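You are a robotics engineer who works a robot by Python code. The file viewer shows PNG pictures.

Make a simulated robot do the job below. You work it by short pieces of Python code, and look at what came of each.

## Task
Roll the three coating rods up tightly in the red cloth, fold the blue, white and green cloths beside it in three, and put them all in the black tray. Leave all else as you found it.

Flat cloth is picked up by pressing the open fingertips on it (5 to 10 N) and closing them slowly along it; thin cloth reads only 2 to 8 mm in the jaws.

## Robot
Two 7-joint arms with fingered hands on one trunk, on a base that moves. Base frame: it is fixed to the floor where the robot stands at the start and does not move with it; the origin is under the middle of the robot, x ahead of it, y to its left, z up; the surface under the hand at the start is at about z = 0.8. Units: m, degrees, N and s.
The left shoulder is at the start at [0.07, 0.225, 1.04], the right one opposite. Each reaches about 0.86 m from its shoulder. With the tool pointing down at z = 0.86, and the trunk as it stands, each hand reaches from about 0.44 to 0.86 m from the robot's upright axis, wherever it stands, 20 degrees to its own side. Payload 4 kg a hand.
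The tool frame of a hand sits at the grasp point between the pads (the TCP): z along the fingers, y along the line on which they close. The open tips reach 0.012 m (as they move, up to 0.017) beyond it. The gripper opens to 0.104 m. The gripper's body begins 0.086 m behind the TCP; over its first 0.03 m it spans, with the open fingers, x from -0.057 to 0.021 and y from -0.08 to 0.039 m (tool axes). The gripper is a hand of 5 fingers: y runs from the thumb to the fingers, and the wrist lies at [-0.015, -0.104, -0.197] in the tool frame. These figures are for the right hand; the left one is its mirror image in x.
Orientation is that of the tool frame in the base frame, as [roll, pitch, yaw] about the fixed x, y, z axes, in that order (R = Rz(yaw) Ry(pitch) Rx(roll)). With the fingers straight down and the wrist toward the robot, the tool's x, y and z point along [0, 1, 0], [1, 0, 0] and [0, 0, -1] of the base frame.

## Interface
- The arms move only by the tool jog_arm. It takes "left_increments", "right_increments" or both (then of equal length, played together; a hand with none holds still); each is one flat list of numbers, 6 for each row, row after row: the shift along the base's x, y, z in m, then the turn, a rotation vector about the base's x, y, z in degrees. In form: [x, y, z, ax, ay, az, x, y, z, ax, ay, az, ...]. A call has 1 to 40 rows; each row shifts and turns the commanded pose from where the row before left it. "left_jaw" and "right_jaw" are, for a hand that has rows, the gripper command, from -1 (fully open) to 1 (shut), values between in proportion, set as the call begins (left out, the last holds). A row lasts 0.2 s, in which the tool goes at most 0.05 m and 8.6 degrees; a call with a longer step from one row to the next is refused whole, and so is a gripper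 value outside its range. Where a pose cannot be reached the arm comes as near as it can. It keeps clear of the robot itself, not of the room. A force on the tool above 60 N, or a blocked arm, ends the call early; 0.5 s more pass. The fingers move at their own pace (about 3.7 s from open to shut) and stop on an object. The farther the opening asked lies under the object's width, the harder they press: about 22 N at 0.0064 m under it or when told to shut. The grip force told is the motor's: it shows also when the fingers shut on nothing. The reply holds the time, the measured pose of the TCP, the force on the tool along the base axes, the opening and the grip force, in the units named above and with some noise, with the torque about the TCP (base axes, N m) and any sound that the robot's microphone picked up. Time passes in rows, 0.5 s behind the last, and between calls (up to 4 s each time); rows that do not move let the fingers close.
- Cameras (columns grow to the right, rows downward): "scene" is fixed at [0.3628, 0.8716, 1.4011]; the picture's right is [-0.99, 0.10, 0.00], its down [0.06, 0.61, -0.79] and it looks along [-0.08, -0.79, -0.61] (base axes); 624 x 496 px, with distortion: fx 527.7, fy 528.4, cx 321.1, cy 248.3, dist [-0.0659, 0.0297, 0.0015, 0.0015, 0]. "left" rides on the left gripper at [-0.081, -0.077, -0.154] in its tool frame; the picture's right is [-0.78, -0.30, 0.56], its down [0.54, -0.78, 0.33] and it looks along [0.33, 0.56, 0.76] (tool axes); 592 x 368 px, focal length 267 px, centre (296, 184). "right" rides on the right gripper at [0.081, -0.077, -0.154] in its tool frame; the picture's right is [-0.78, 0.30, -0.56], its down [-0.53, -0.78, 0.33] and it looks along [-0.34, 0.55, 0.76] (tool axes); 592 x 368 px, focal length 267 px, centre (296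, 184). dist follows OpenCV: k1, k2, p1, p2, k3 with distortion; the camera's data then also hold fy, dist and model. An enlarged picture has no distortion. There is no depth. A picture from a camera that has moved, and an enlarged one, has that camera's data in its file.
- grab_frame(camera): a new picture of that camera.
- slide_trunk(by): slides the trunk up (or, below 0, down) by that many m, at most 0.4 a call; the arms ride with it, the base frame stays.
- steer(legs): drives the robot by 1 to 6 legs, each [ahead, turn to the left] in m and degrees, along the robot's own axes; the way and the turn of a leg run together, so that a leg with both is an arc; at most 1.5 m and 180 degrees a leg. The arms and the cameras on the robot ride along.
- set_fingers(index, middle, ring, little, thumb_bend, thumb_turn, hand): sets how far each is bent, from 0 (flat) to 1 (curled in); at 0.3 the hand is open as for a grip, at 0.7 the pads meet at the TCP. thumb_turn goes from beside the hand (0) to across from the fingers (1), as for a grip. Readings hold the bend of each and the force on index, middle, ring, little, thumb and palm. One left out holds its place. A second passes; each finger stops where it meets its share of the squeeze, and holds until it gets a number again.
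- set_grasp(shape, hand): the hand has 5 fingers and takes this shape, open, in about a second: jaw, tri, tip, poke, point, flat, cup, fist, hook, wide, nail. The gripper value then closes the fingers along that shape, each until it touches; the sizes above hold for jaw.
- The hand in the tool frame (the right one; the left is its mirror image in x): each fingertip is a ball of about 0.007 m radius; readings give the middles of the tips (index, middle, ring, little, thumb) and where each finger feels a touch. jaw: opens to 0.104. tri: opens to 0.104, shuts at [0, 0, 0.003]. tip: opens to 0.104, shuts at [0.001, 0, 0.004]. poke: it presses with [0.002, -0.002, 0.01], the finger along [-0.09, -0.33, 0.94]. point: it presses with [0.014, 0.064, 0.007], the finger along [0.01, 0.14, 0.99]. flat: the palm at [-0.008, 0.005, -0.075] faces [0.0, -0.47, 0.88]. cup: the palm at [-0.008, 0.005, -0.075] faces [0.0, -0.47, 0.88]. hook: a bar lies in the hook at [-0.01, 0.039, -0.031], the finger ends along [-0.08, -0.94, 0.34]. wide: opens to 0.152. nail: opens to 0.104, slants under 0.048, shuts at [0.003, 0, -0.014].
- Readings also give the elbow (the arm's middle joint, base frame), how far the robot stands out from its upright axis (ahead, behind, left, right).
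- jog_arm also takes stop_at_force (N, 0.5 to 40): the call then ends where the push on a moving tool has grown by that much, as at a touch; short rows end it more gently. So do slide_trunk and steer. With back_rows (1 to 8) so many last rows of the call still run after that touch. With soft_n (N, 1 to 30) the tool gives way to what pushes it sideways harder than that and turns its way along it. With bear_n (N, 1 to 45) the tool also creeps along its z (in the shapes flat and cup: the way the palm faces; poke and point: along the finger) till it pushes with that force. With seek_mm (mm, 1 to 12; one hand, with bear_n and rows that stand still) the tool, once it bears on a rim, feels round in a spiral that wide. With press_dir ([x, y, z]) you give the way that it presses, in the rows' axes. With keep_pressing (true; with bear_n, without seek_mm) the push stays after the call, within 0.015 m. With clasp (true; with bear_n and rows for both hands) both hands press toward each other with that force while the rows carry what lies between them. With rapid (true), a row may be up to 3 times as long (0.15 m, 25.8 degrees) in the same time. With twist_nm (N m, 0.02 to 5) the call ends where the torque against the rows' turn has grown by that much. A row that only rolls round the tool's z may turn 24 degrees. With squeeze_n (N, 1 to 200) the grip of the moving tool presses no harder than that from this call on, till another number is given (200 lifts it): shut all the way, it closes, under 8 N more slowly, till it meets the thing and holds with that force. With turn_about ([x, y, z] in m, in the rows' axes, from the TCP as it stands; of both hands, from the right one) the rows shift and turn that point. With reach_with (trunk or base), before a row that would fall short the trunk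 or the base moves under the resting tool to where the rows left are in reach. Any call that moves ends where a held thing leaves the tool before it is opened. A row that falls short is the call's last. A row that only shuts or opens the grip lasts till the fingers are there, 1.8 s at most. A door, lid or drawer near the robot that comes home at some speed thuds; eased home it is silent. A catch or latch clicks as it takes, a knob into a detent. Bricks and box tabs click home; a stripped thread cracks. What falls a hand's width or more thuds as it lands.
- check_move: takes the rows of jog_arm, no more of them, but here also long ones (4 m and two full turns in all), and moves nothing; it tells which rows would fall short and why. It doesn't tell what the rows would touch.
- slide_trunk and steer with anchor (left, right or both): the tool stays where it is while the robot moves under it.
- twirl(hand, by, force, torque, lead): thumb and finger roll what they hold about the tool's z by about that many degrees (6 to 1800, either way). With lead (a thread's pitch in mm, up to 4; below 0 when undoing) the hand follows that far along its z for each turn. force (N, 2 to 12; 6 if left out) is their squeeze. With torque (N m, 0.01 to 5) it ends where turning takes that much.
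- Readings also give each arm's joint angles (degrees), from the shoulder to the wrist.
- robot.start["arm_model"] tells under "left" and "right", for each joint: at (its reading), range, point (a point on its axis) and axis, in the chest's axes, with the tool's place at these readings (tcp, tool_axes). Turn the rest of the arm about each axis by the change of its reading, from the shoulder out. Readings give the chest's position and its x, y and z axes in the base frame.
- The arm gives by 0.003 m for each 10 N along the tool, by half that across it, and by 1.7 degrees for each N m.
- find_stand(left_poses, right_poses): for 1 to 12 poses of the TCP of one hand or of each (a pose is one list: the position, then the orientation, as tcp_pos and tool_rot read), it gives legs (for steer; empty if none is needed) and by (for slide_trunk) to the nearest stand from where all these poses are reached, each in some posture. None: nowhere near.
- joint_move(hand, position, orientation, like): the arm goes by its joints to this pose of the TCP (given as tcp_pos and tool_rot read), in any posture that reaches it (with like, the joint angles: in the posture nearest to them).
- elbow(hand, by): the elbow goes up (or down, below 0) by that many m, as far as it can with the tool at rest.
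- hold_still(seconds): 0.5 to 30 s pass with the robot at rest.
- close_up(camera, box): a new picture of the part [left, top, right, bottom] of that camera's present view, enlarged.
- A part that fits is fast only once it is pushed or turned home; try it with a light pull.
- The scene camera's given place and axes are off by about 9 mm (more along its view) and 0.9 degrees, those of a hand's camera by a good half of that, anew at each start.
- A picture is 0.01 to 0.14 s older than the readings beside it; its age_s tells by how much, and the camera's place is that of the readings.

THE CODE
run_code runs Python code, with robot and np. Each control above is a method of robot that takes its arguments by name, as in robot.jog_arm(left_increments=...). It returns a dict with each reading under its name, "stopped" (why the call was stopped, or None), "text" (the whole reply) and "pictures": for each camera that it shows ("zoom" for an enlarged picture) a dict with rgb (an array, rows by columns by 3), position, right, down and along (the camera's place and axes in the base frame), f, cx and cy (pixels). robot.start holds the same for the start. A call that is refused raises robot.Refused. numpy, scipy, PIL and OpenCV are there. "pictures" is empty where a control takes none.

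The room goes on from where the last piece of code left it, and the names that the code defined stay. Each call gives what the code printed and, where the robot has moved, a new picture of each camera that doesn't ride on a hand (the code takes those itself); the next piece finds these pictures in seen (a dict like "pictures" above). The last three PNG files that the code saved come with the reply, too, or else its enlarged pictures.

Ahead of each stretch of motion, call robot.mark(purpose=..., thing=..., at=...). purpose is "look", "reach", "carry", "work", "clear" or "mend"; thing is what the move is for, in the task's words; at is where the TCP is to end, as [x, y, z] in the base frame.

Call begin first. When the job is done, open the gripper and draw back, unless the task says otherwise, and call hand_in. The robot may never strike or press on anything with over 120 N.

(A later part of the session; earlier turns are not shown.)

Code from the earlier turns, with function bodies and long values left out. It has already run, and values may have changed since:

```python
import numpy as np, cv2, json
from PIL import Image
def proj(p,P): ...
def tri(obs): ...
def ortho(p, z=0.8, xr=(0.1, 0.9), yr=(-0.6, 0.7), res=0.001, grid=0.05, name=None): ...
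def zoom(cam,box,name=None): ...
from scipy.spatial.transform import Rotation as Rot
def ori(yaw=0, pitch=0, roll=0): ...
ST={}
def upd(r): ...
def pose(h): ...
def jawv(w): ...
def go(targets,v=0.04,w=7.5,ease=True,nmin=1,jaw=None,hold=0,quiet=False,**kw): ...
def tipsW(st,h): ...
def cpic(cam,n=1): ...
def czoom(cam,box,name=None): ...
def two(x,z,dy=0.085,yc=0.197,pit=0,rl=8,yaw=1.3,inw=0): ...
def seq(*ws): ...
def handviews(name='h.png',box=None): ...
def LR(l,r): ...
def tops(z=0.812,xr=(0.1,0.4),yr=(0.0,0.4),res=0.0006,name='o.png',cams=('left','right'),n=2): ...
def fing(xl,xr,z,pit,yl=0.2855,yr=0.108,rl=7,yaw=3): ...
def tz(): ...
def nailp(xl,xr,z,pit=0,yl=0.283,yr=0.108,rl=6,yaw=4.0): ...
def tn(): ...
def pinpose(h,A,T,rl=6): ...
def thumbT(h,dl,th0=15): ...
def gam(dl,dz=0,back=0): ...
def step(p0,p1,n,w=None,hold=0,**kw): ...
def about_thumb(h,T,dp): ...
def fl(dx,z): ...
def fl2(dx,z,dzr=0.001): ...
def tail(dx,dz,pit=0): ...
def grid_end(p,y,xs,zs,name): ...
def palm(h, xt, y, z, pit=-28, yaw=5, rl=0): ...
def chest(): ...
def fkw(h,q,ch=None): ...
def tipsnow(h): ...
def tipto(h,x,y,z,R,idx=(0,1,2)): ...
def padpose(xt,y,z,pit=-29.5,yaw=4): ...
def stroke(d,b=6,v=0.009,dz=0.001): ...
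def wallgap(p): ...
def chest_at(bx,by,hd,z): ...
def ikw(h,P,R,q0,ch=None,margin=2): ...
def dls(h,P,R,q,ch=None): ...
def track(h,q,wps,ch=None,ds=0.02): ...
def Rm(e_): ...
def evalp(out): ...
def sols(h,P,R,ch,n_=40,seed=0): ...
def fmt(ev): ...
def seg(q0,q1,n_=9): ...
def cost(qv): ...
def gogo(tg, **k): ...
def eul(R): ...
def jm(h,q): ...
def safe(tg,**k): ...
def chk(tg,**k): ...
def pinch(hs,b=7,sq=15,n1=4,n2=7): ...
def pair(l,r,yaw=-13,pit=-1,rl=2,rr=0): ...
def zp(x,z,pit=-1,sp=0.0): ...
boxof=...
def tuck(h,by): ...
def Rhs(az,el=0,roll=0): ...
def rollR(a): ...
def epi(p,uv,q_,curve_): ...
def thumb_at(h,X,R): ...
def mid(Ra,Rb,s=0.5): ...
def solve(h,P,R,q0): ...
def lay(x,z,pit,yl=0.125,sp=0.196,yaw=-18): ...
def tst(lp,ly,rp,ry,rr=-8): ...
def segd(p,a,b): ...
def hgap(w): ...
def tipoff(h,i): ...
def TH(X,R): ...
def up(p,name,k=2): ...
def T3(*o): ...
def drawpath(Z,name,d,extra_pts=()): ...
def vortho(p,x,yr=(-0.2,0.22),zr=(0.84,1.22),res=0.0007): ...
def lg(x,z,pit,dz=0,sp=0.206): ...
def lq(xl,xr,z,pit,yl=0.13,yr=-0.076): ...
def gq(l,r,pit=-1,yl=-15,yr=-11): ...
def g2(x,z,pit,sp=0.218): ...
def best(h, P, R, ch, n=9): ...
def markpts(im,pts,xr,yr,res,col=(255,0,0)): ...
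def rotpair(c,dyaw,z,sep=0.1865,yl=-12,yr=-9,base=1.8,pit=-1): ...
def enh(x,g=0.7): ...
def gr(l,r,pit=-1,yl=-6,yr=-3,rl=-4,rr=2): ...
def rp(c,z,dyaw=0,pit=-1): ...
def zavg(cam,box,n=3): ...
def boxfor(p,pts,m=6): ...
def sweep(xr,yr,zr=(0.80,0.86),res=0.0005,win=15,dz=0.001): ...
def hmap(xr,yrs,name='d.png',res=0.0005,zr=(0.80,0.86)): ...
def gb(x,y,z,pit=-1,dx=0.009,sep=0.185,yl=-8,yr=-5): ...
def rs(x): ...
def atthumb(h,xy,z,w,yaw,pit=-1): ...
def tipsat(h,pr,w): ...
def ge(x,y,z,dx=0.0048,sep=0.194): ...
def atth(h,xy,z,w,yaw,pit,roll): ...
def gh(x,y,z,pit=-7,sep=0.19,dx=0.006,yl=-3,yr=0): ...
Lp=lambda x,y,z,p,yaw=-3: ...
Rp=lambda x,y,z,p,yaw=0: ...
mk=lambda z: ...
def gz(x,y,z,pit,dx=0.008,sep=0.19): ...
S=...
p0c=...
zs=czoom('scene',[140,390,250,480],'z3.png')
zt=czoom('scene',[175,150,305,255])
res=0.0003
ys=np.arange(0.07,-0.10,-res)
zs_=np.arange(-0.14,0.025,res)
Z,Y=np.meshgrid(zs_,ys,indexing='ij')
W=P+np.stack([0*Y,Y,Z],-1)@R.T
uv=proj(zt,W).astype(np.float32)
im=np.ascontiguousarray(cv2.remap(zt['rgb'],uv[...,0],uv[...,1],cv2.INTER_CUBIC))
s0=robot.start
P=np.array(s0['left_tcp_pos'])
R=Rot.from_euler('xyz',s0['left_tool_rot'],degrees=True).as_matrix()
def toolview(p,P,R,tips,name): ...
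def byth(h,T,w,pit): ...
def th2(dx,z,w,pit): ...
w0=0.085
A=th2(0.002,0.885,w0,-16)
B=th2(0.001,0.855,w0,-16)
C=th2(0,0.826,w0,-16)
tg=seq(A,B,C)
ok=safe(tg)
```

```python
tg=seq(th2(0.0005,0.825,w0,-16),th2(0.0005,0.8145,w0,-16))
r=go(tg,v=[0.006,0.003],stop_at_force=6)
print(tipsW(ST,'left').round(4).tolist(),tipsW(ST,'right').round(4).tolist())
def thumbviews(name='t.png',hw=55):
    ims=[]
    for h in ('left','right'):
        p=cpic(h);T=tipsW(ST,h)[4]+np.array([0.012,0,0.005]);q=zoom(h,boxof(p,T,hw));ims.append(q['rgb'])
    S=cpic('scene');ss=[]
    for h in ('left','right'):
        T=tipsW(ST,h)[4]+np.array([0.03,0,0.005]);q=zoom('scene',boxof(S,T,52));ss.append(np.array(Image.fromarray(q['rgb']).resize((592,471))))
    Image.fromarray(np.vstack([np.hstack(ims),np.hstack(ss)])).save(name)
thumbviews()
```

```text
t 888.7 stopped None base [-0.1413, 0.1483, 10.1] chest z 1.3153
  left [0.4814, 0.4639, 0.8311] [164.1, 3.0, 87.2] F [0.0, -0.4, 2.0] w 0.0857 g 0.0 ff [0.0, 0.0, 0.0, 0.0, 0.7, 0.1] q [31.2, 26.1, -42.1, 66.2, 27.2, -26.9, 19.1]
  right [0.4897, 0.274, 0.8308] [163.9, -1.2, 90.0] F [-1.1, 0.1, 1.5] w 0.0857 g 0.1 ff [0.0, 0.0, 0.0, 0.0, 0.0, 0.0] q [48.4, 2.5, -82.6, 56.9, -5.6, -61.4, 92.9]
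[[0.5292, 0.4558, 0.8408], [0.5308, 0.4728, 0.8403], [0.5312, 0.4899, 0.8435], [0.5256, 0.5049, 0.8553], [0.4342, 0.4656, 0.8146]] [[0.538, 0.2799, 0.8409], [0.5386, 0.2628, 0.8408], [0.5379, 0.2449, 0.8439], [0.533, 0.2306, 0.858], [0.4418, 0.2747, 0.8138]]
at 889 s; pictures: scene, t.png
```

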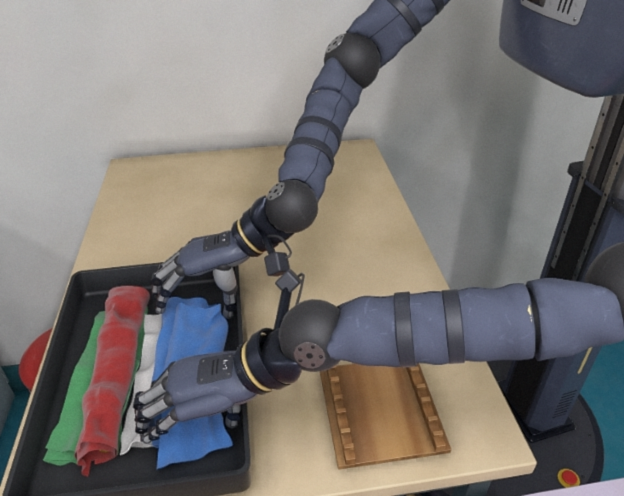

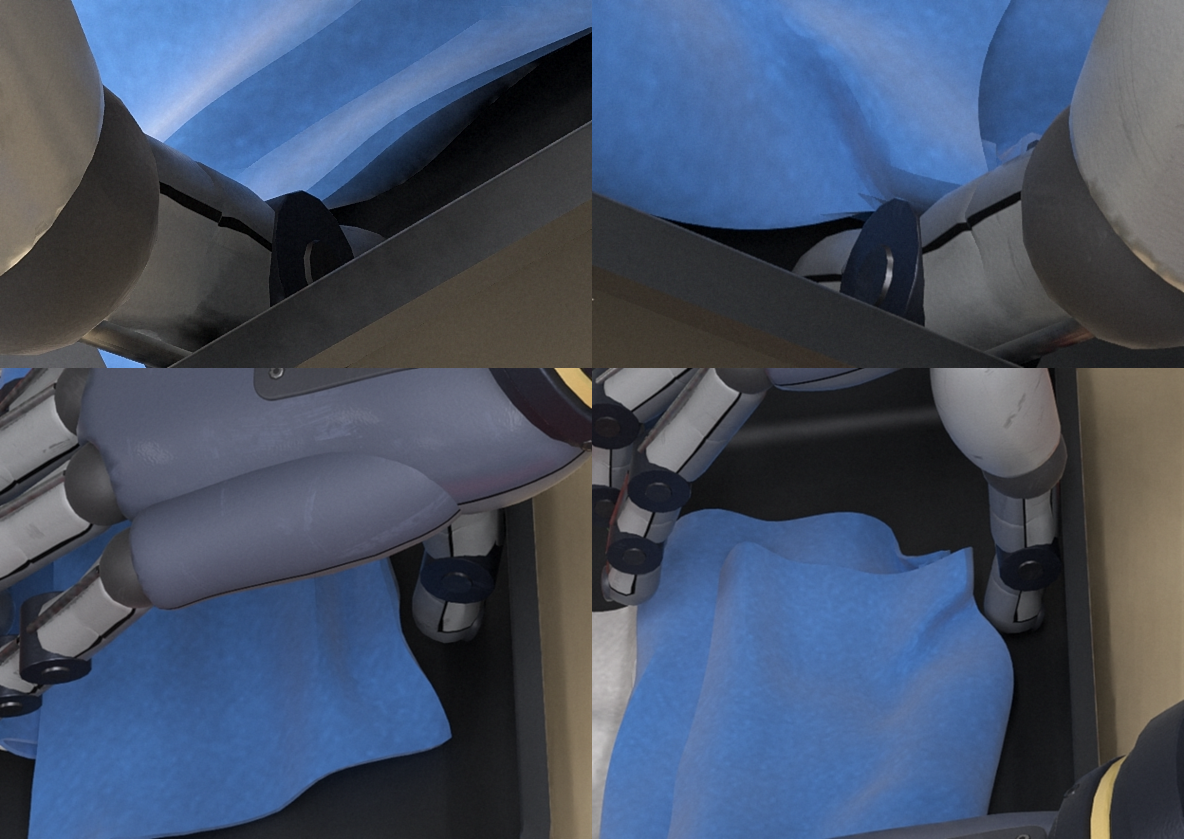

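```python
zs2=czoom('scene',[140,390,250,480])
zz1=czoom('scene',[190,400,300,496],'z1.png')
S2=cpic('scene')
a=ortho(p0c,0.85,(0.37,0.47),(0.15,0.58),0.0004,0.01);b=ortho(S,0.85,(0.37,0.47),(0.15,0.58),0.0004,0.01);c=ortho(S2,0.85,(0.37,0.47),(0.15,0.58),0.0004,0.01)
Image.fromarray(np.vstack([a,c])).save('o.png')
Image.fromarray(np.hstack([zs['rgb'],zs2['rgb']])).save('z2.png')
```

```text
at 889 s; pictures: z1.png, o.png, z2.png
```

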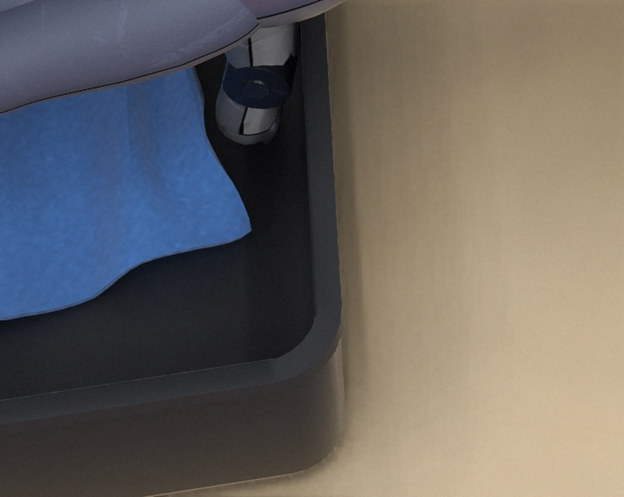

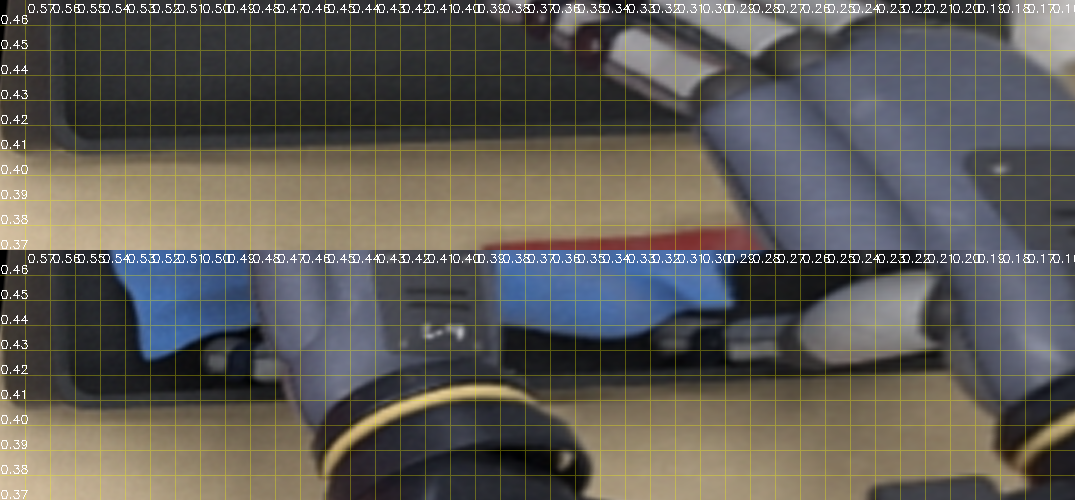

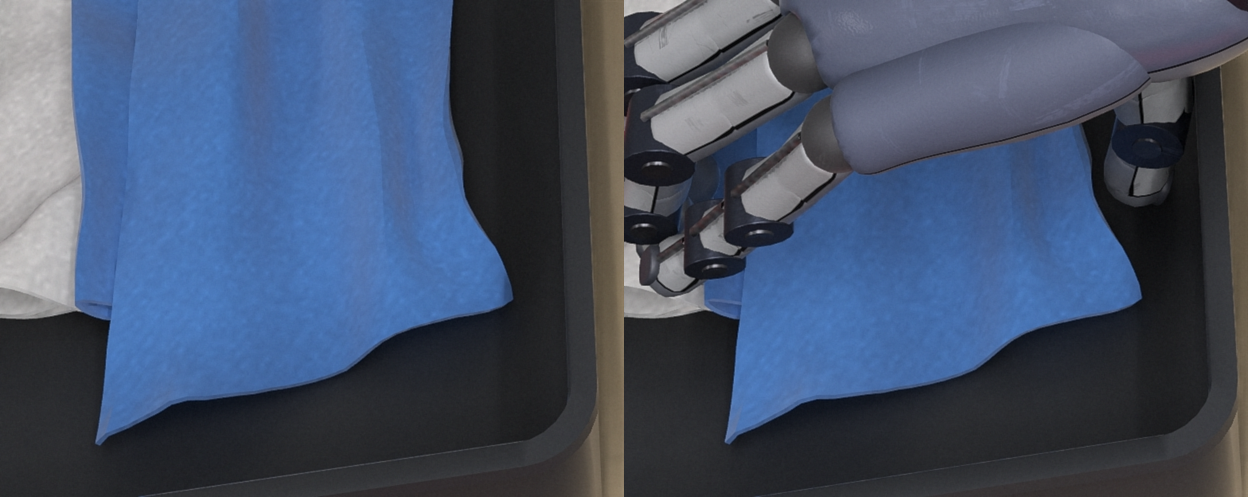

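```python
tg=seq(th2(0.015,0.8142,w0,-17))
r=go(tg,v=0.004,ease=False)
print(tipsW(ST,'left').round(4).tolist(),tipsW(ST,'right').round(4).tolist())
thumbviews()
```

```text
t 889.8 stopped None base [-0.1413, 0.1483, 10.1] chest z 1.3153
  left [0.4947, 0.4628, 0.832] [163.0, 3.1, 86.8] F [-1.3, -0.2, 1.3] w 0.0851 g 0.0 ff [0.1, 0.1, 0.1, 0.0, 0.7, 0.0] q [33.3, 24.9, -43.2, 62.6, 29.0, -24.6, 17.4]
  right [0.5037, 0.2737, 0.831] [163.0, -1.0, 90.0] F [-2.6, -0.2, 0.6] w 0.0857 g 0.0 ff [0.0, 0.0, 0.1, 0.1, 0.3, 0.0] q [49.1, 1.2, -82.3, 53.1, -6.3, -59.0, 93.0]
[[0.5423, 0.4544, 0.8426], [0.544, 0.4714, 0.8421], [0.5444, 0.4885, 0.8453], [0.5387, 0.5036, 0.857], [0.4469, 0.4648, 0.8141]] [[0.5519, 0.2796, 0.8419], [0.5524, 0.2625, 0.8418], [0.5517, 0.2447, 0.845], [0.5466, 0.2304, 0.859], [0.4561, 0.2743, 0.8132]]
at 890 s; pictures: scene, t.png
```

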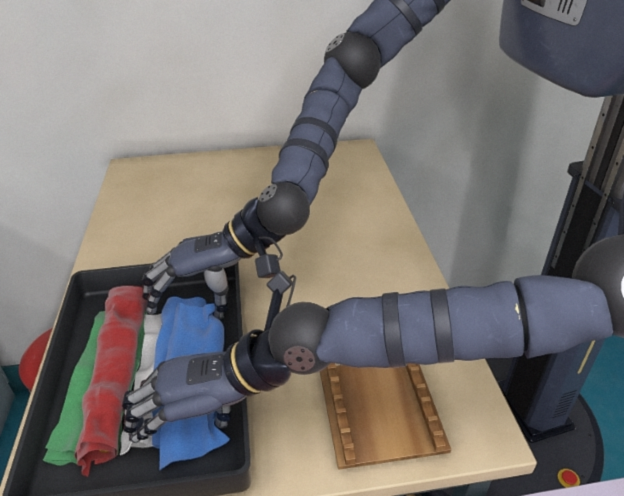

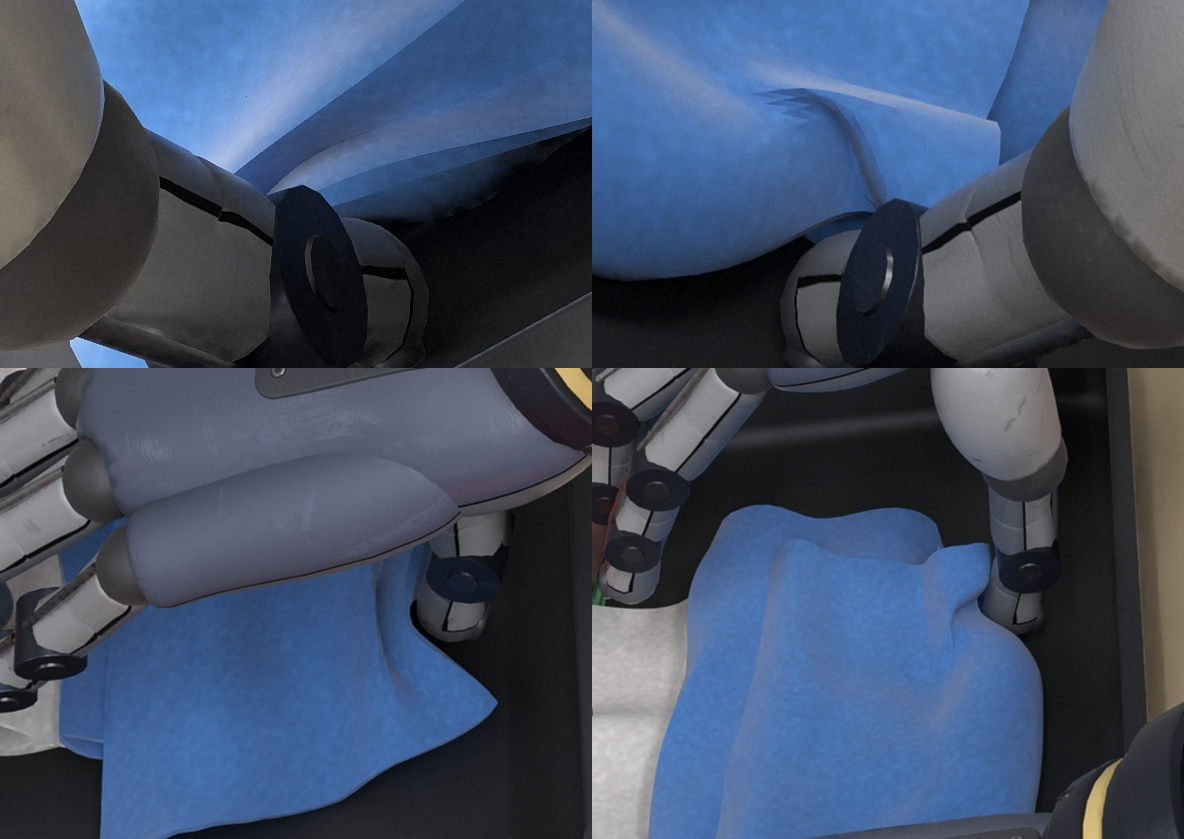

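```python
zl=czoom('left',[230,150,470,350],'z1.png');zr=czoom('right',[110,150,350,350],'z2.png')
zs=czoom('scene',[130,270,260,480],'z3.png')
```

```text
at 890 s; pictures: z1.png, z2.png, z3.png
```

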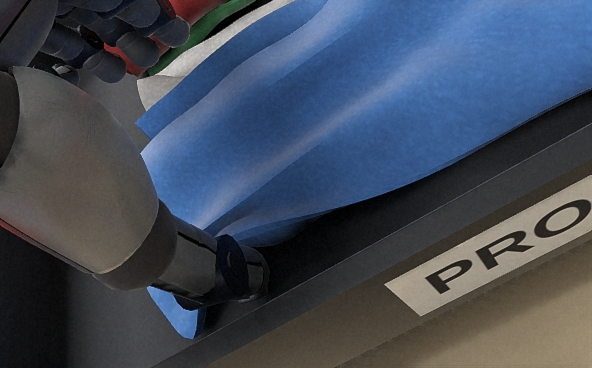

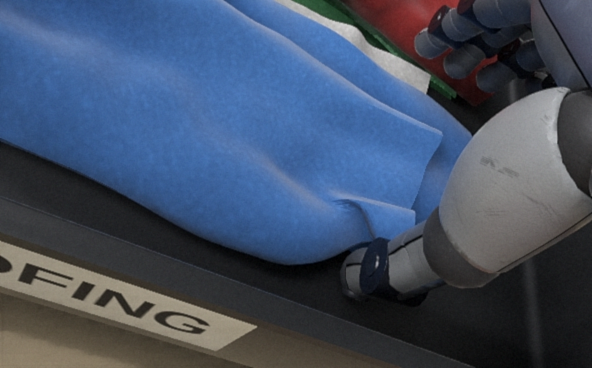

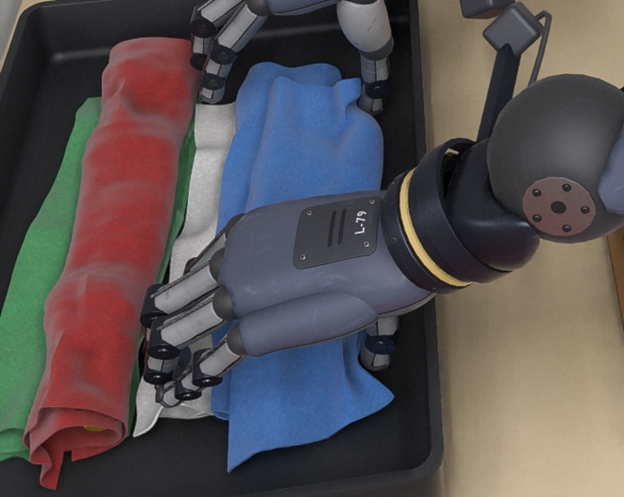

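```python
print('flap R corner',tri([(zr,443,133),(zs,270,71)]))
print('tab top',tri([(zr,415,211),(zs,359,78)]))
L=cpic('left');Rr=cpic('right')
# dense stereo of the top surface along a few lines, from both hand cameras
def surf(x,y,ps,zr_=np.arange(0.806,0.85,0.001),hw=0.008):
    g=np.arange(-hw,hw+1e-6,0.001);best=[]
    for z_ in zr_:
        X,Y=np.meshgrid(x+g,y+g,indexing='ij');W=np.stack([X,Y,np.full_like(X,z_)],-1);v=[]
        for p in ps:
            uv=proj(p,W).astype(np.float32);a=cv2.remap(p['rgb'].astype(np.float32),uv[...,0],uv[...,1],cv2.INTER_LINEAR).sum(-1);a=a-a.mean();v.append(a/(np.linalg.norm(a)+1e-6))
        best.append((v[0]*v[1]).sum())
    i=int(np.argmax(best));return round(zr_[i],3),round(best[i],2)
for x in (0.46,0.48,0.50,0.525,0.54): print(x,[surf(x,y,(L,Rr)) for y in (0.42,0.39,0.36,0.33)])
print('flap L',tri([(zl,140,153),(zs,229,472)]))
```

```text
flap R corner (array([0.51723752, 0.25786831, 0.83255574]), [0.002478530066753907, 0.0024785300667538694])
tab top (array([0.45826127, 0.28256388, 0.84949113]), [0.002510584235512653, 0.0025105842355127735])
0.46 [(np.float64(0.828), np.float32(0.81)), (np.float64(0.829), np.float32(0.95)), (np.float64(0.808), np.float32(0.95)), (np.float64(0.826), np.float32(0.92))]
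0.48 [(np.float64(0.824), np.float32(0.97)), (np.float64(0.846), np.float32(0.97)), (np.float64(0.831), np.float32(0.85)), (np.float64(0.827), np.float32(0.62))]
0.5 [(np.float64(0.839), np.float32(0.95)), (np.float64(0.832), np.float32(0.97)), (np.float64(0.842), np.float32(0.95)), (np.float64(0.84), np.float32(0.93))]
0.525 [(np.float64(0.833), np.float32(0.91)), (np.float64(0.812), np.float32(0.96)), (np.float64(0.813), np.float32(0.86)), (np.float64(0.813), np.float32(0.86))]
0.54 [(np.float64(0.827), np.float32(0.93)), (np.float64(0.821), np.float32(0.87)), (np.float64(0.822), np.float32(0.93)), (np.float64(0.833), np.float32(0.88))]
flap L (array([0.52495016, 0.51002151, 0.80012508]), [0.007677367309151207, 0.00767736730915121])
at 890 s; pictures: none, as the robot has not moved
```

```python
A=th2(0.022,0.820,0.045,-23)
tg=seq(A);ok=safe(tg);print(ok,hgap(A))
for h in A: print(h,A[h][0].round(4),tipsat(h,A[h],0.045).round(3).tolist())
if ok:
    j=jawv(0.045)
    r=go(tg,v=0.05,nmin=7,ease=False,jaw={'left':j,'right':j})
    print(tipsW(ST,'left').round(4).tolist(),tipsW(ST,'right').round(4).tolist())
    thumbviews(hw=75)
```

```text
left er 0.000 mg 48 j2 wall 0.620 ez 1.05 ey 0.54..0.54 [ 27.  25. -38.  68.  21. -19.  21.]
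right er 0.000 mg 25 j2 wall 0.174 ez 1.09 ey -0.01..-0.01 [ 47.   2. -85.  57. -15. -63.  99.]
every row is in reach
True [0.013 0.082 0.081]
left [0.4817 0.4643 0.8341] [[0.51, 0.457, 0.843], [0.511, 0.474, 0.841], [0.511, 0.491, 0.845], [0.455, 0.465, 0.82]]
right [0.4902 0.2738 0.8342] [[0.519, 0.28, 0.843], [0.519, 0.263, 0.842], [0.518, 0.246, 0.846], [0.463, 0.274, 0.82]]
t 891.6 stopped None base [-0.1413, 0.1483, 10.1] chest z 1.3153
  left [0.481, 0.4652, 0.8331] [157.0, 2.9, 86.9] F [0.4, 0.7, 1.7] w 0.045 g 0.1 ff [0.0, 0.0, 0.0, 0.1, 0.1, 0.1] q [26.4, 25.2, -37.4, 67.5, 20.9, -19.2, 20.2]
  right [0.4903, 0.2731, 0.8345] [157.1, -0.8, 89.8] F [-0.6, 0.2, 0.8] w 0.0452 g 0.0 ff [0.0, 0.0, 0.1, 0.1, 0.0, 0.0] q [46.8, 2.3, -84.4, 57.3, -14.7, -63.3, 98.9]
[[0.51, 0.4581, 0.8413], [0.5108, 0.4754, 0.8399], [0.5099, 0.4919, 0.8438], [0.5083, 0.5073, 0.8544], [0.4544, 0.4656, 0.8182]] [[0.5194, 0.2783, 0.8428], [0.5198, 0.2623, 0.8423], [0.5177, 0.2447, 0.8455], [0.515, 0.2304, 0.857], [0.4636, 0.2729, 0.8202]]
at 892 s; pictures: scene, t.png
```

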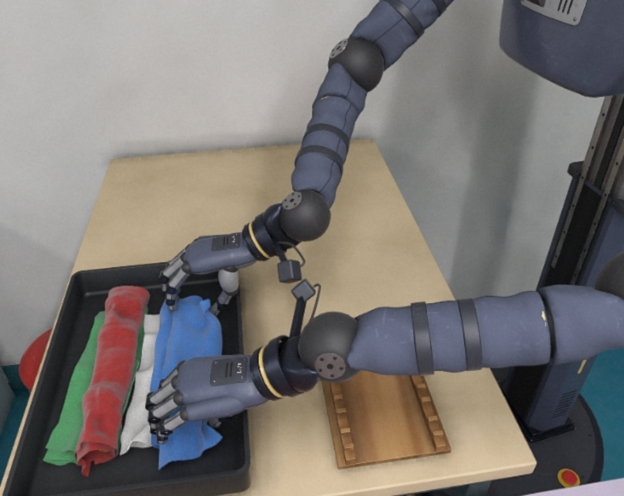

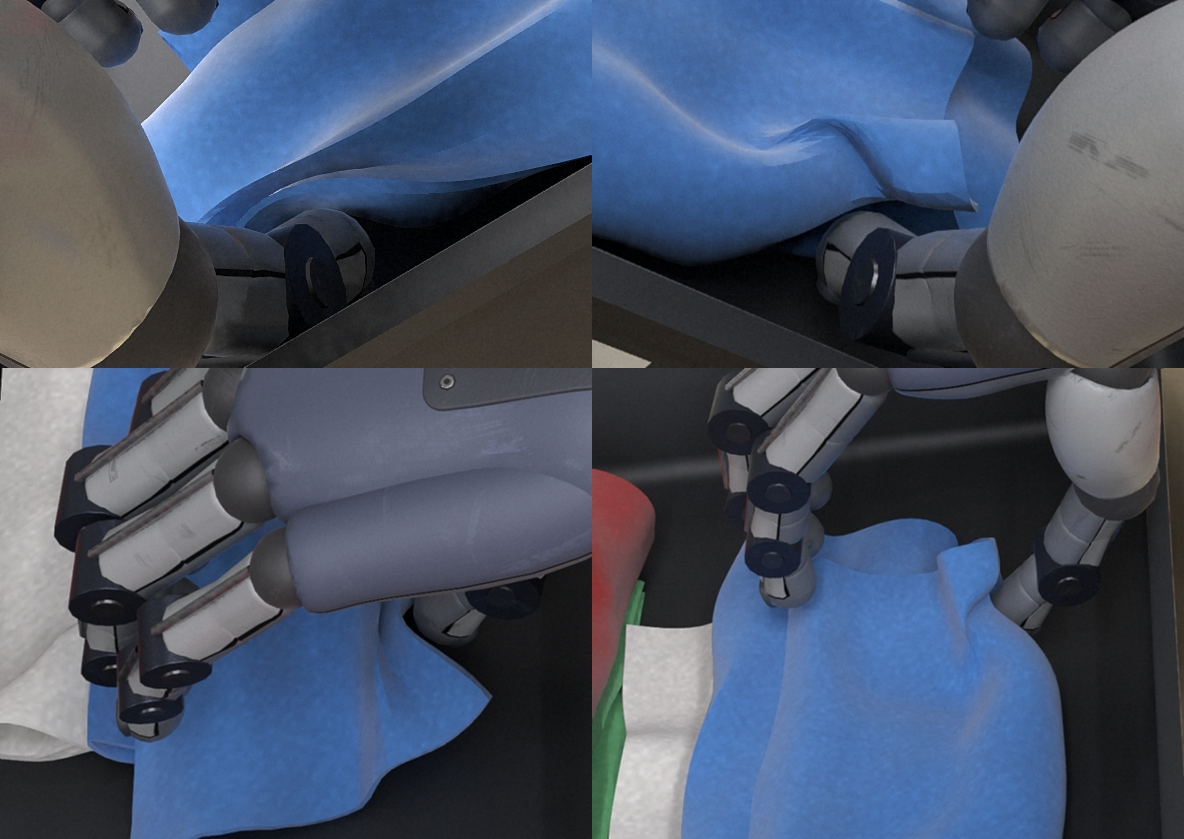

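```python
def th2b(dl,dr,zl_,zr_,w,pit): return LR(byth('left',(dl,0.465,zl_),w,pit),byth('right',(dr,0.274,zr_),w,pit))
B=th2b(0.458,0.4655,0.8175,0.819,0.023,-19);C=th2b(0.460,0.467,0.8175,0.819,0.003,-13)
tg=seq(B,C);ok=safe(tg);print(ok,hgap(C))
if ok:
    r=go(tg,v=0.05,w=1.3,nmin=8,ease=False,hold=4,jaw={'left':1,'right':1},squeeze_n=15)
    print(tipsW(ST,'left').round(4).tolist(),tipsW(ST,'right').round(4).tolist())
    thumbviews(hw=75)
```

```text
left er 0.000 mg 49 j2 wall 0.620 ez 1.06 ey 0.54..0.55 [ 31.  27. -43.  67.  29. -29.  19.]
right er 0.000 mg 26 j2 wall 0.174 ez 1.09 ey -0.01..-0.01 [ 47.   3. -81.  58.  -3. -62.  91.]
every row is in reach
True [0.013 0.082 0.081]
t 894.5 stopped None base [-0.1413, 0.1483, 10.1] chest z 1.316
  left [0.4684, 0.4643, 0.8224] [166.8, 2.7, 87.1] F [0.5, -0.5, 1.0] w 0.0 g 15.4 ff [0.0, 0.1, 0.0, 0.1, 0.0, 0.1] q [31.2, 27.3, -43.9, 67.1, 28.2, -29.0, 19.9]
  right [0.4753, 0.2746, 0.824] [167.0, -1.0, 90.1] F [0.1, 0.6, 2.5] w 0.0 g 15.1 ff [0.0, 0.0, 0.1, 0.0, 0.0, 0.0] q [47.9, 2.8, -82.3, 58.2, -2.6, -62.3, 91.1]
[[0.4689, 0.4551, 0.8199], [0.4725, 0.4747, 0.8178], [0.47, 0.4928, 0.8203], [0.4696, 0.5077, 0.8325], [0.4578, 0.4662, 0.8159]] [[0.4783, 0.2808, 0.8207], [0.4787, 0.2642, 0.8203], [0.4758, 0.2463, 0.823], [0.475, 0.2312, 0.8355], [0.469, 0.2732, 0.8196]]
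at 895 s; pictures: scene, t.png
```

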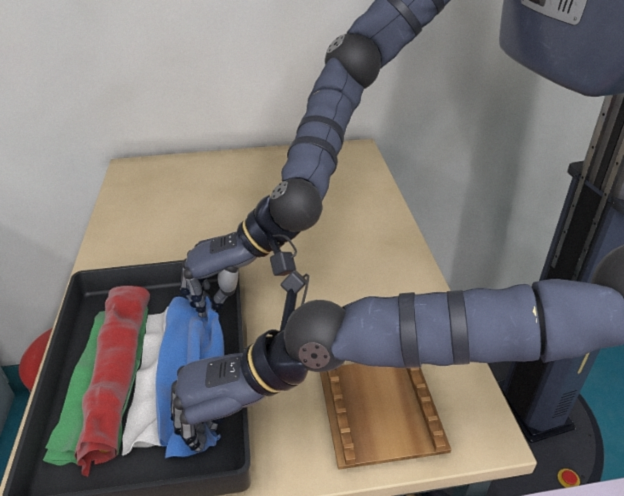

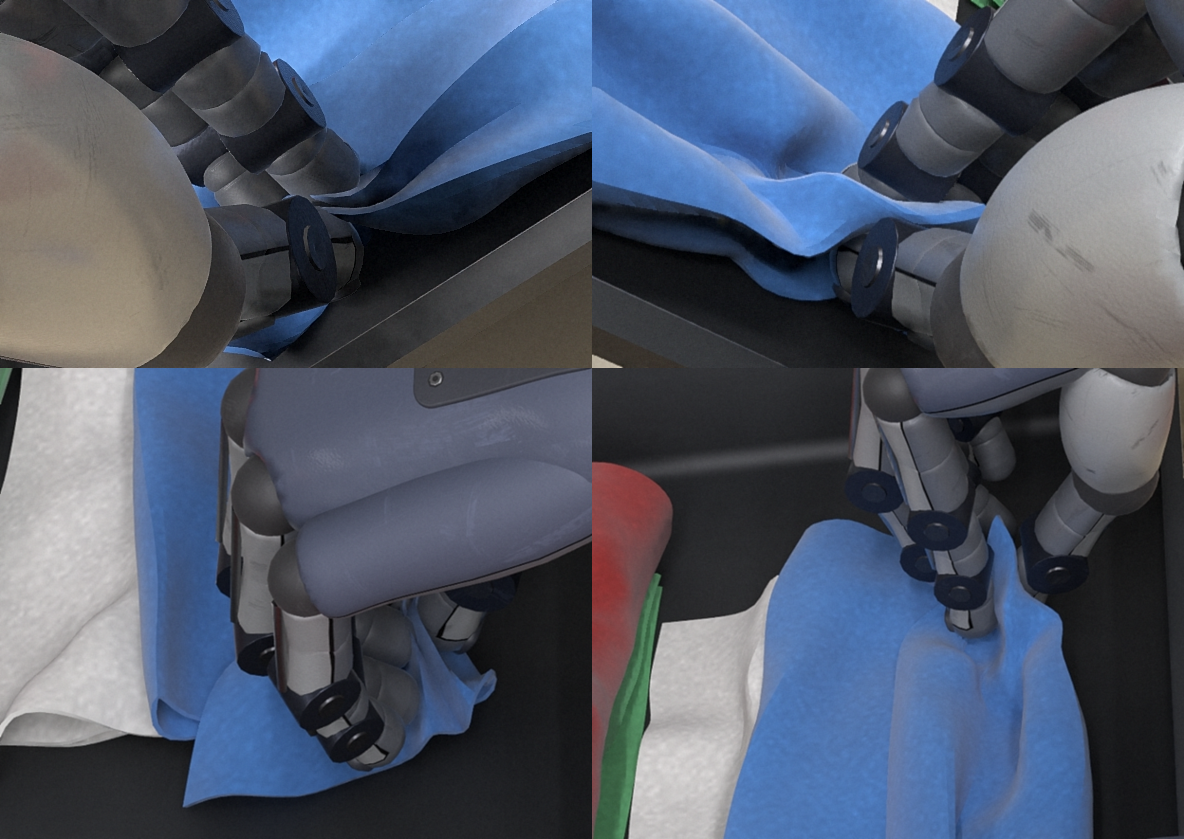

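```python
def g2(x,z,pit,dx=0.008,y=0.3695): return gz(x,y,z,pit,dx=dx)
tg=seq(g2(0.475,0.838,-13),g2(0.487,0.868,-13))
ok=safe(tg);print(ok)
if ok:
    gogo(tg,v=[0.006,0.009],hold=1)
    L,Rr=handviews('h.png')
    z1=czoom('scene',[100,270,260,480],'z1.png')
```

```text
left er 0.000 mg 51 j2 wall 0.620 ez 1.07 ey 0.56..0.56 [ 35.  29. -44.  72.  31. -35.  20.]
right er 0.000 mg 27 j2 wall 0.174 ez 1.10 ey -0.02..-0.01 [ 51.   5. -80.  63.   1. -66.  87.]
every row is in reach
True
t 897.2 stopped None base [-0.1413, 0.1483, 10.1] chest z 1.316
  left [0.4832, 0.4647, 0.8678] [166.9, 3.3, 87.0] F [-0.7, 0.5, 0.5] w 0.0 g 15.4 ff [0.0, 0.1, 0.0, 0.0, 0.0, 0.1] q [34.3, 28.8, -43.2, 71.6, 30.9, -35.1, 19.8]
  right [0.4912, 0.2737, 0.8678] [167.0, -1.0, 90.0] F [-1.5, 0.0, -0.9] w 0.0 g 14.8 ff [0.1, 0.0, 0.0, 0.1, 0.1, 0.0] q [50.8, 4.8, -79.4, 63.5, 0.8, -66.1, 86.3]
at 897 s; pictures: scene, h.png, z1.png
```

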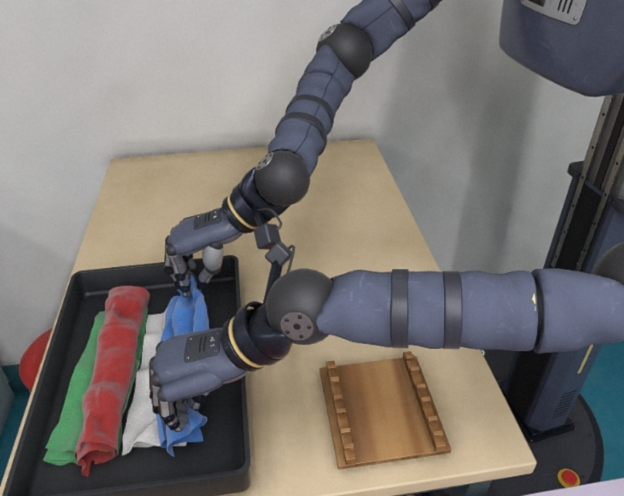

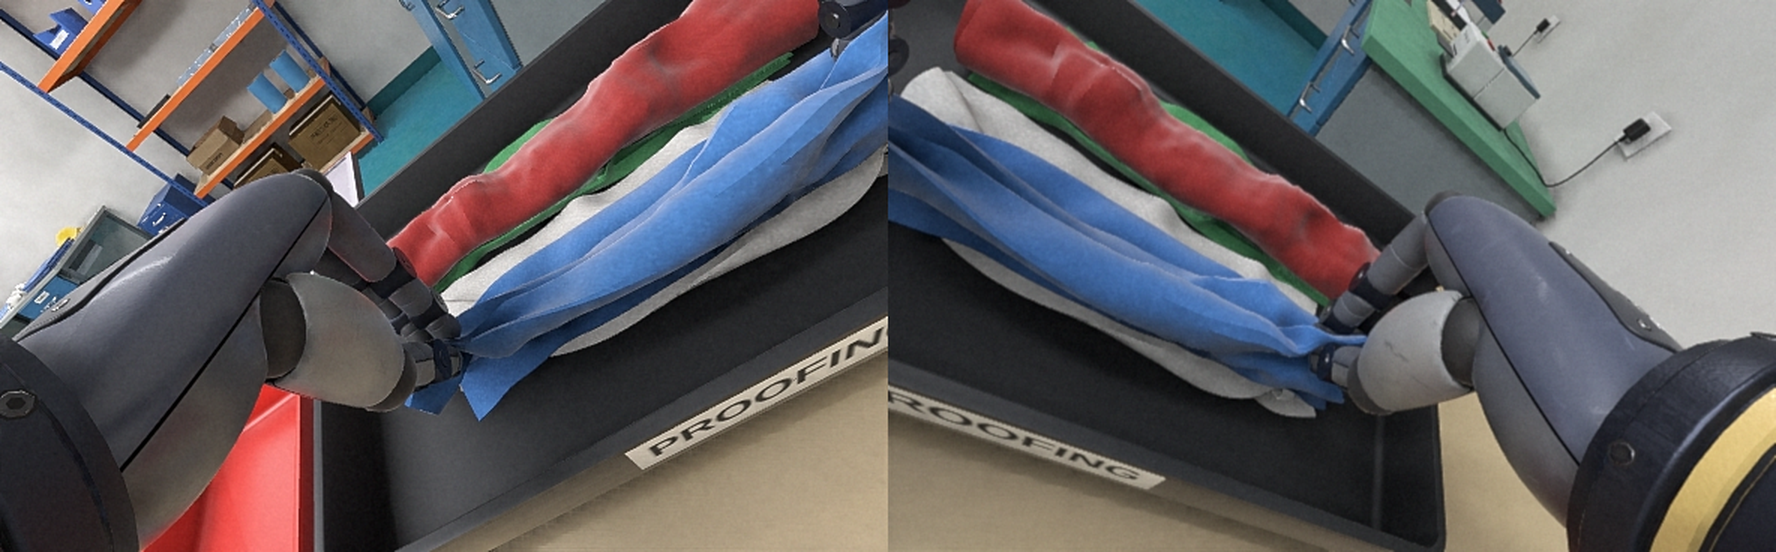

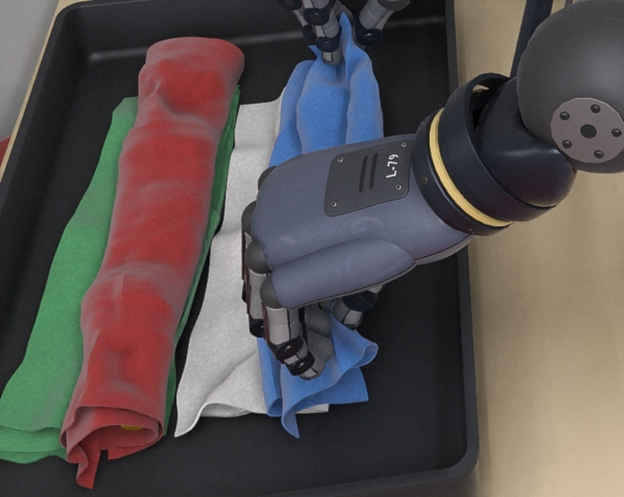

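```python
tg=seq(g2(0.505,0.893,-13,y=0.372),g2(0.535,0.908,-13,dx=0.012,y=0.374))
ok=safe(tg);print(ok)
if ok:
    gogo(tg,v=0.010,hold=1)
    L,Rr=handviews('h.png')
    z1=czoom('scene',[80,240,240,480],'z1.png')
    zl=czoom('left',[230,150,470,350],'z2.png')
```

```text
left er 0.000 mg 49 j2 wall 0.620 ez 1.09 ey 0.55..0.56 [ 43.  26. -45.  64.  37. -38.  15.]
right er 0.000 mg 25 j2 wall 0.174 ez 1.12 ey -0.02..-0.00 [ 57.   2. -77.  56.   6. -62.  80.]
every row is in reach
True
t 899.3 stopped None base [-0.1413, 0.1483, 10.1] chest z 1.3155
  left [0.5294, 0.4689, 0.9079] [166.9, 2.8, 87.0] F [0.5, 0.9, 0.3] w 0.0 g 15.5 ff [0.1, 0.1, 0.1, 0.0, 0.1, 0.0] q [43.1, 25.4, -44.1, 64.1, 36.0, -37.9, 14.7]
  right [0.5408, 0.2792, 0.9081] [167.0, -1.0, 90.1] F [-1.3, -0.2, 0.3] w 0.0 g 14.9 ff [0.0, 0.0, 0.0, 0.1, 0.1, 0.0] q [56.9, 2.1, -76.8, 55.7, 6.6, -62.4, 80.1]
at 899 s; pictures: scene, h.png, z1.png, z2.png
```

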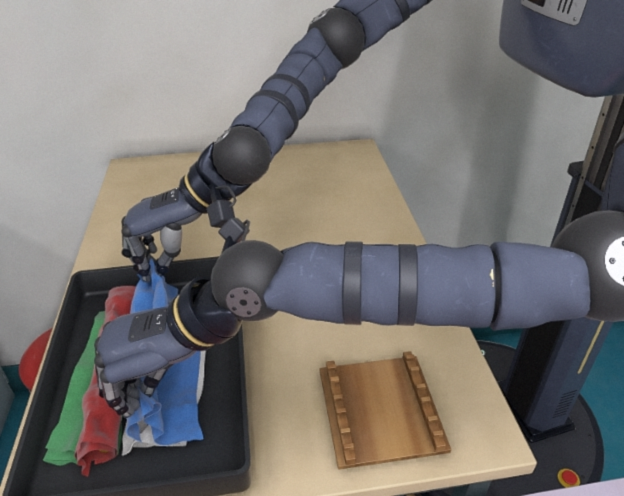

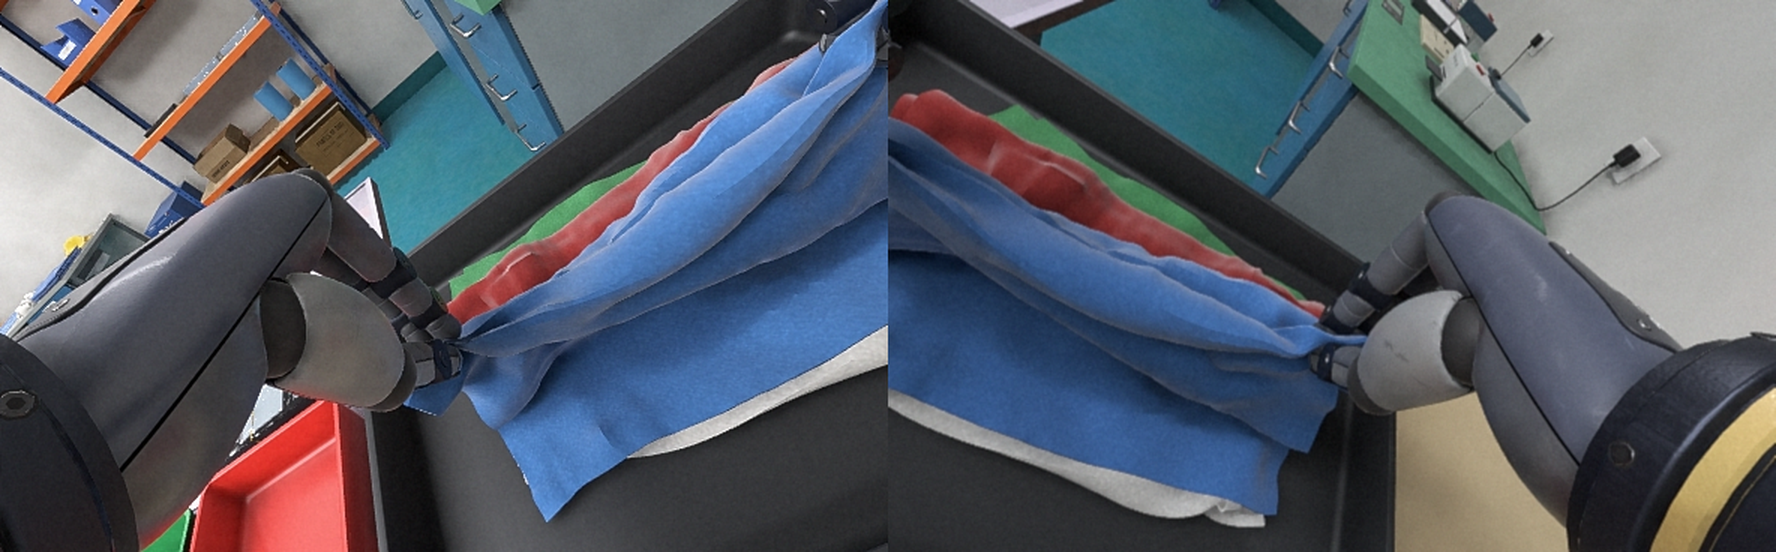

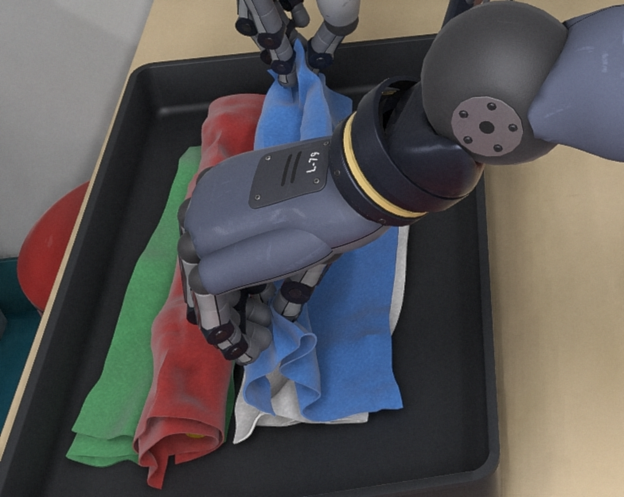

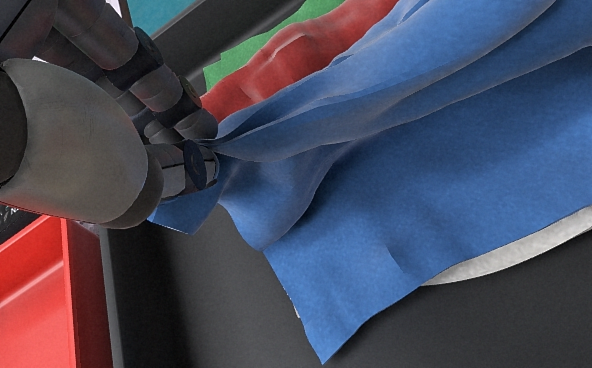

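```python
tg=seq(g2(0.570,0.906,-12,dx=0.014,y=0.376),g2(0.578,0.896,-11,dx=0.016,y=0.376),g2(0.572,0.887,-10,dx=0.016,y=0.376),g2(0.550,0.871,-10,dx=0.018,y=0.375))
ok=safe(tg);print(ok)
if ok:
    robot.mark(purpose='work',thing='blue cloth',at=[0.55,0.375,0.871])
    gogo(tg,v=0.009,hold=1)
    L,Rr=handviews('h.png')
    z1=czoom('scene',[80,240,240,480],'z1.png')
    a=ortho(L,0.82,(0.42,0.66),(0.17,0.57),0.0006,0.02);b=ortho(Rr,0.82,(0.42,0.66),(0.17,0.57),0.0006,0.02)
    Image.fromarray(np.hstack([a,b])).save('o.png')
```

```text
left er 0.000 mg 41 j2 wall 0.620 ez 1.11 ey 0.51..0.54 [ 46.  21. -46.  51.  42. -34.   7.]
right er 0.000 mg 16 j2 wall 0.174 ez 1.14 ey 0.01..0.05 [ 57.  -4. -76.  38.  10. -52.  77.]
every row is in reach
True
t 902.8 stopped None base [-0.1413, 0.1483, 10.1] chest z 1.3159
  left [0.541, 0.4699, 0.871] [170.1, 2.9, 86.9] F [1.0, 1.3, 1.1] w 0.0 g 15.3 ff [0.0, 0.1, 0.0, 0.0, 0.0, 0.0] q [46.2, 20.3, -45.6, 50.7, 41.7, -34.3, 6.7]
  right [0.5582, 0.2807, 0.8716] [170.1, -1.2, 89.8] F [1.0, -0.8, 1.0] w 0.0 g 14.9 ff [0.0, 0.0, 0.0, 0.0, 0.0, 0.1] q [58.7, -3.9, -80.5, 38.7, 12.8, -52.1, 79.1]
at 903 s; pictures: scene, h.png, z1.png, o.png
```

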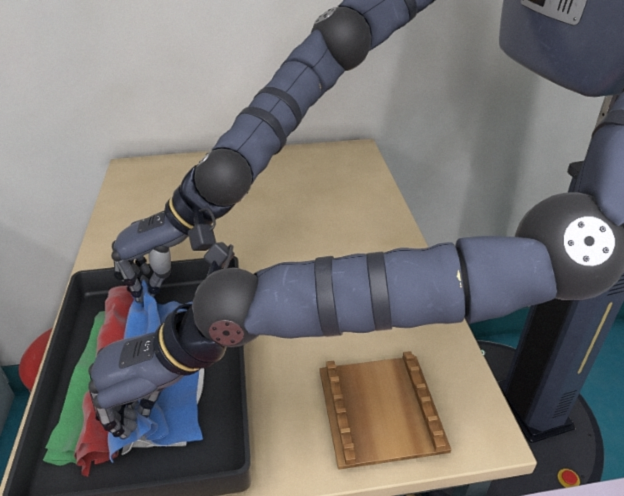

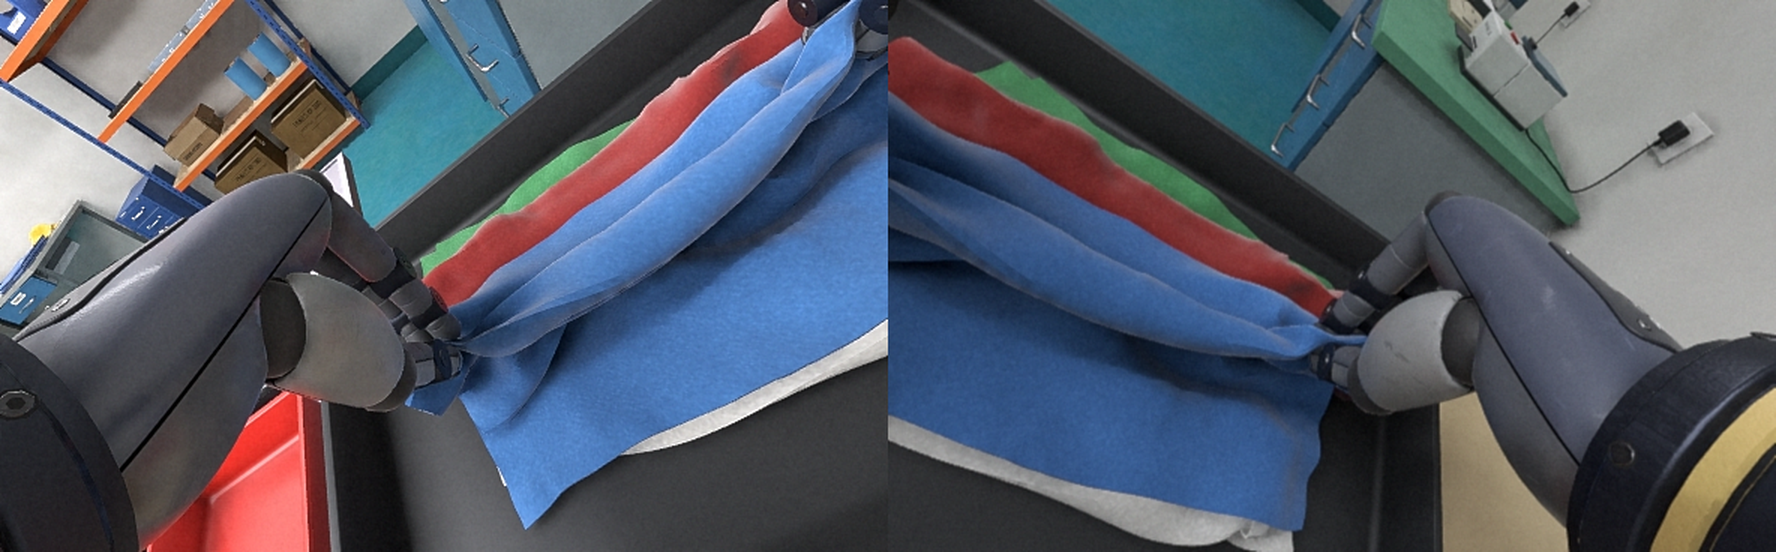

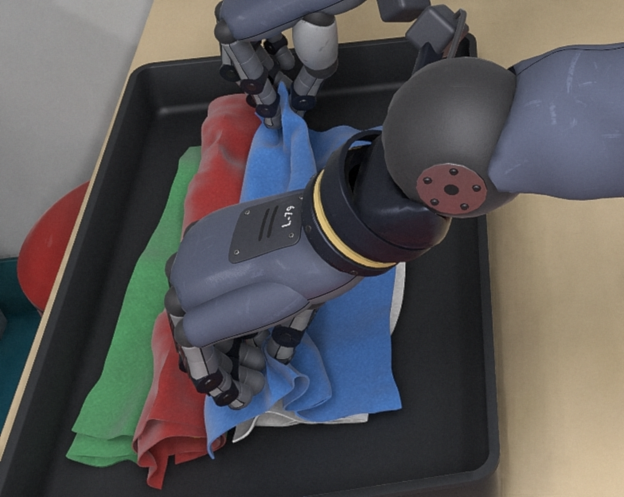

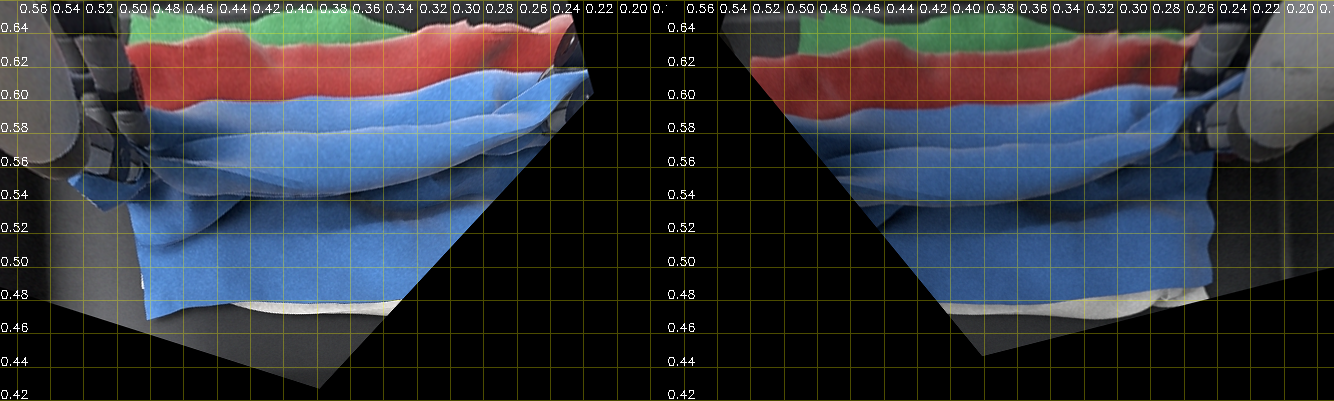

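```python
zs=czoom('scene',[100,390,215,470],'z1.png');zl=czoom('left',[260,170,440,360],'z2.png')
for nm,(u,v) in dict(corner=(0,0)).items(): pass
```

```text
at 903 s; pictures: z1.png, z2.png
```

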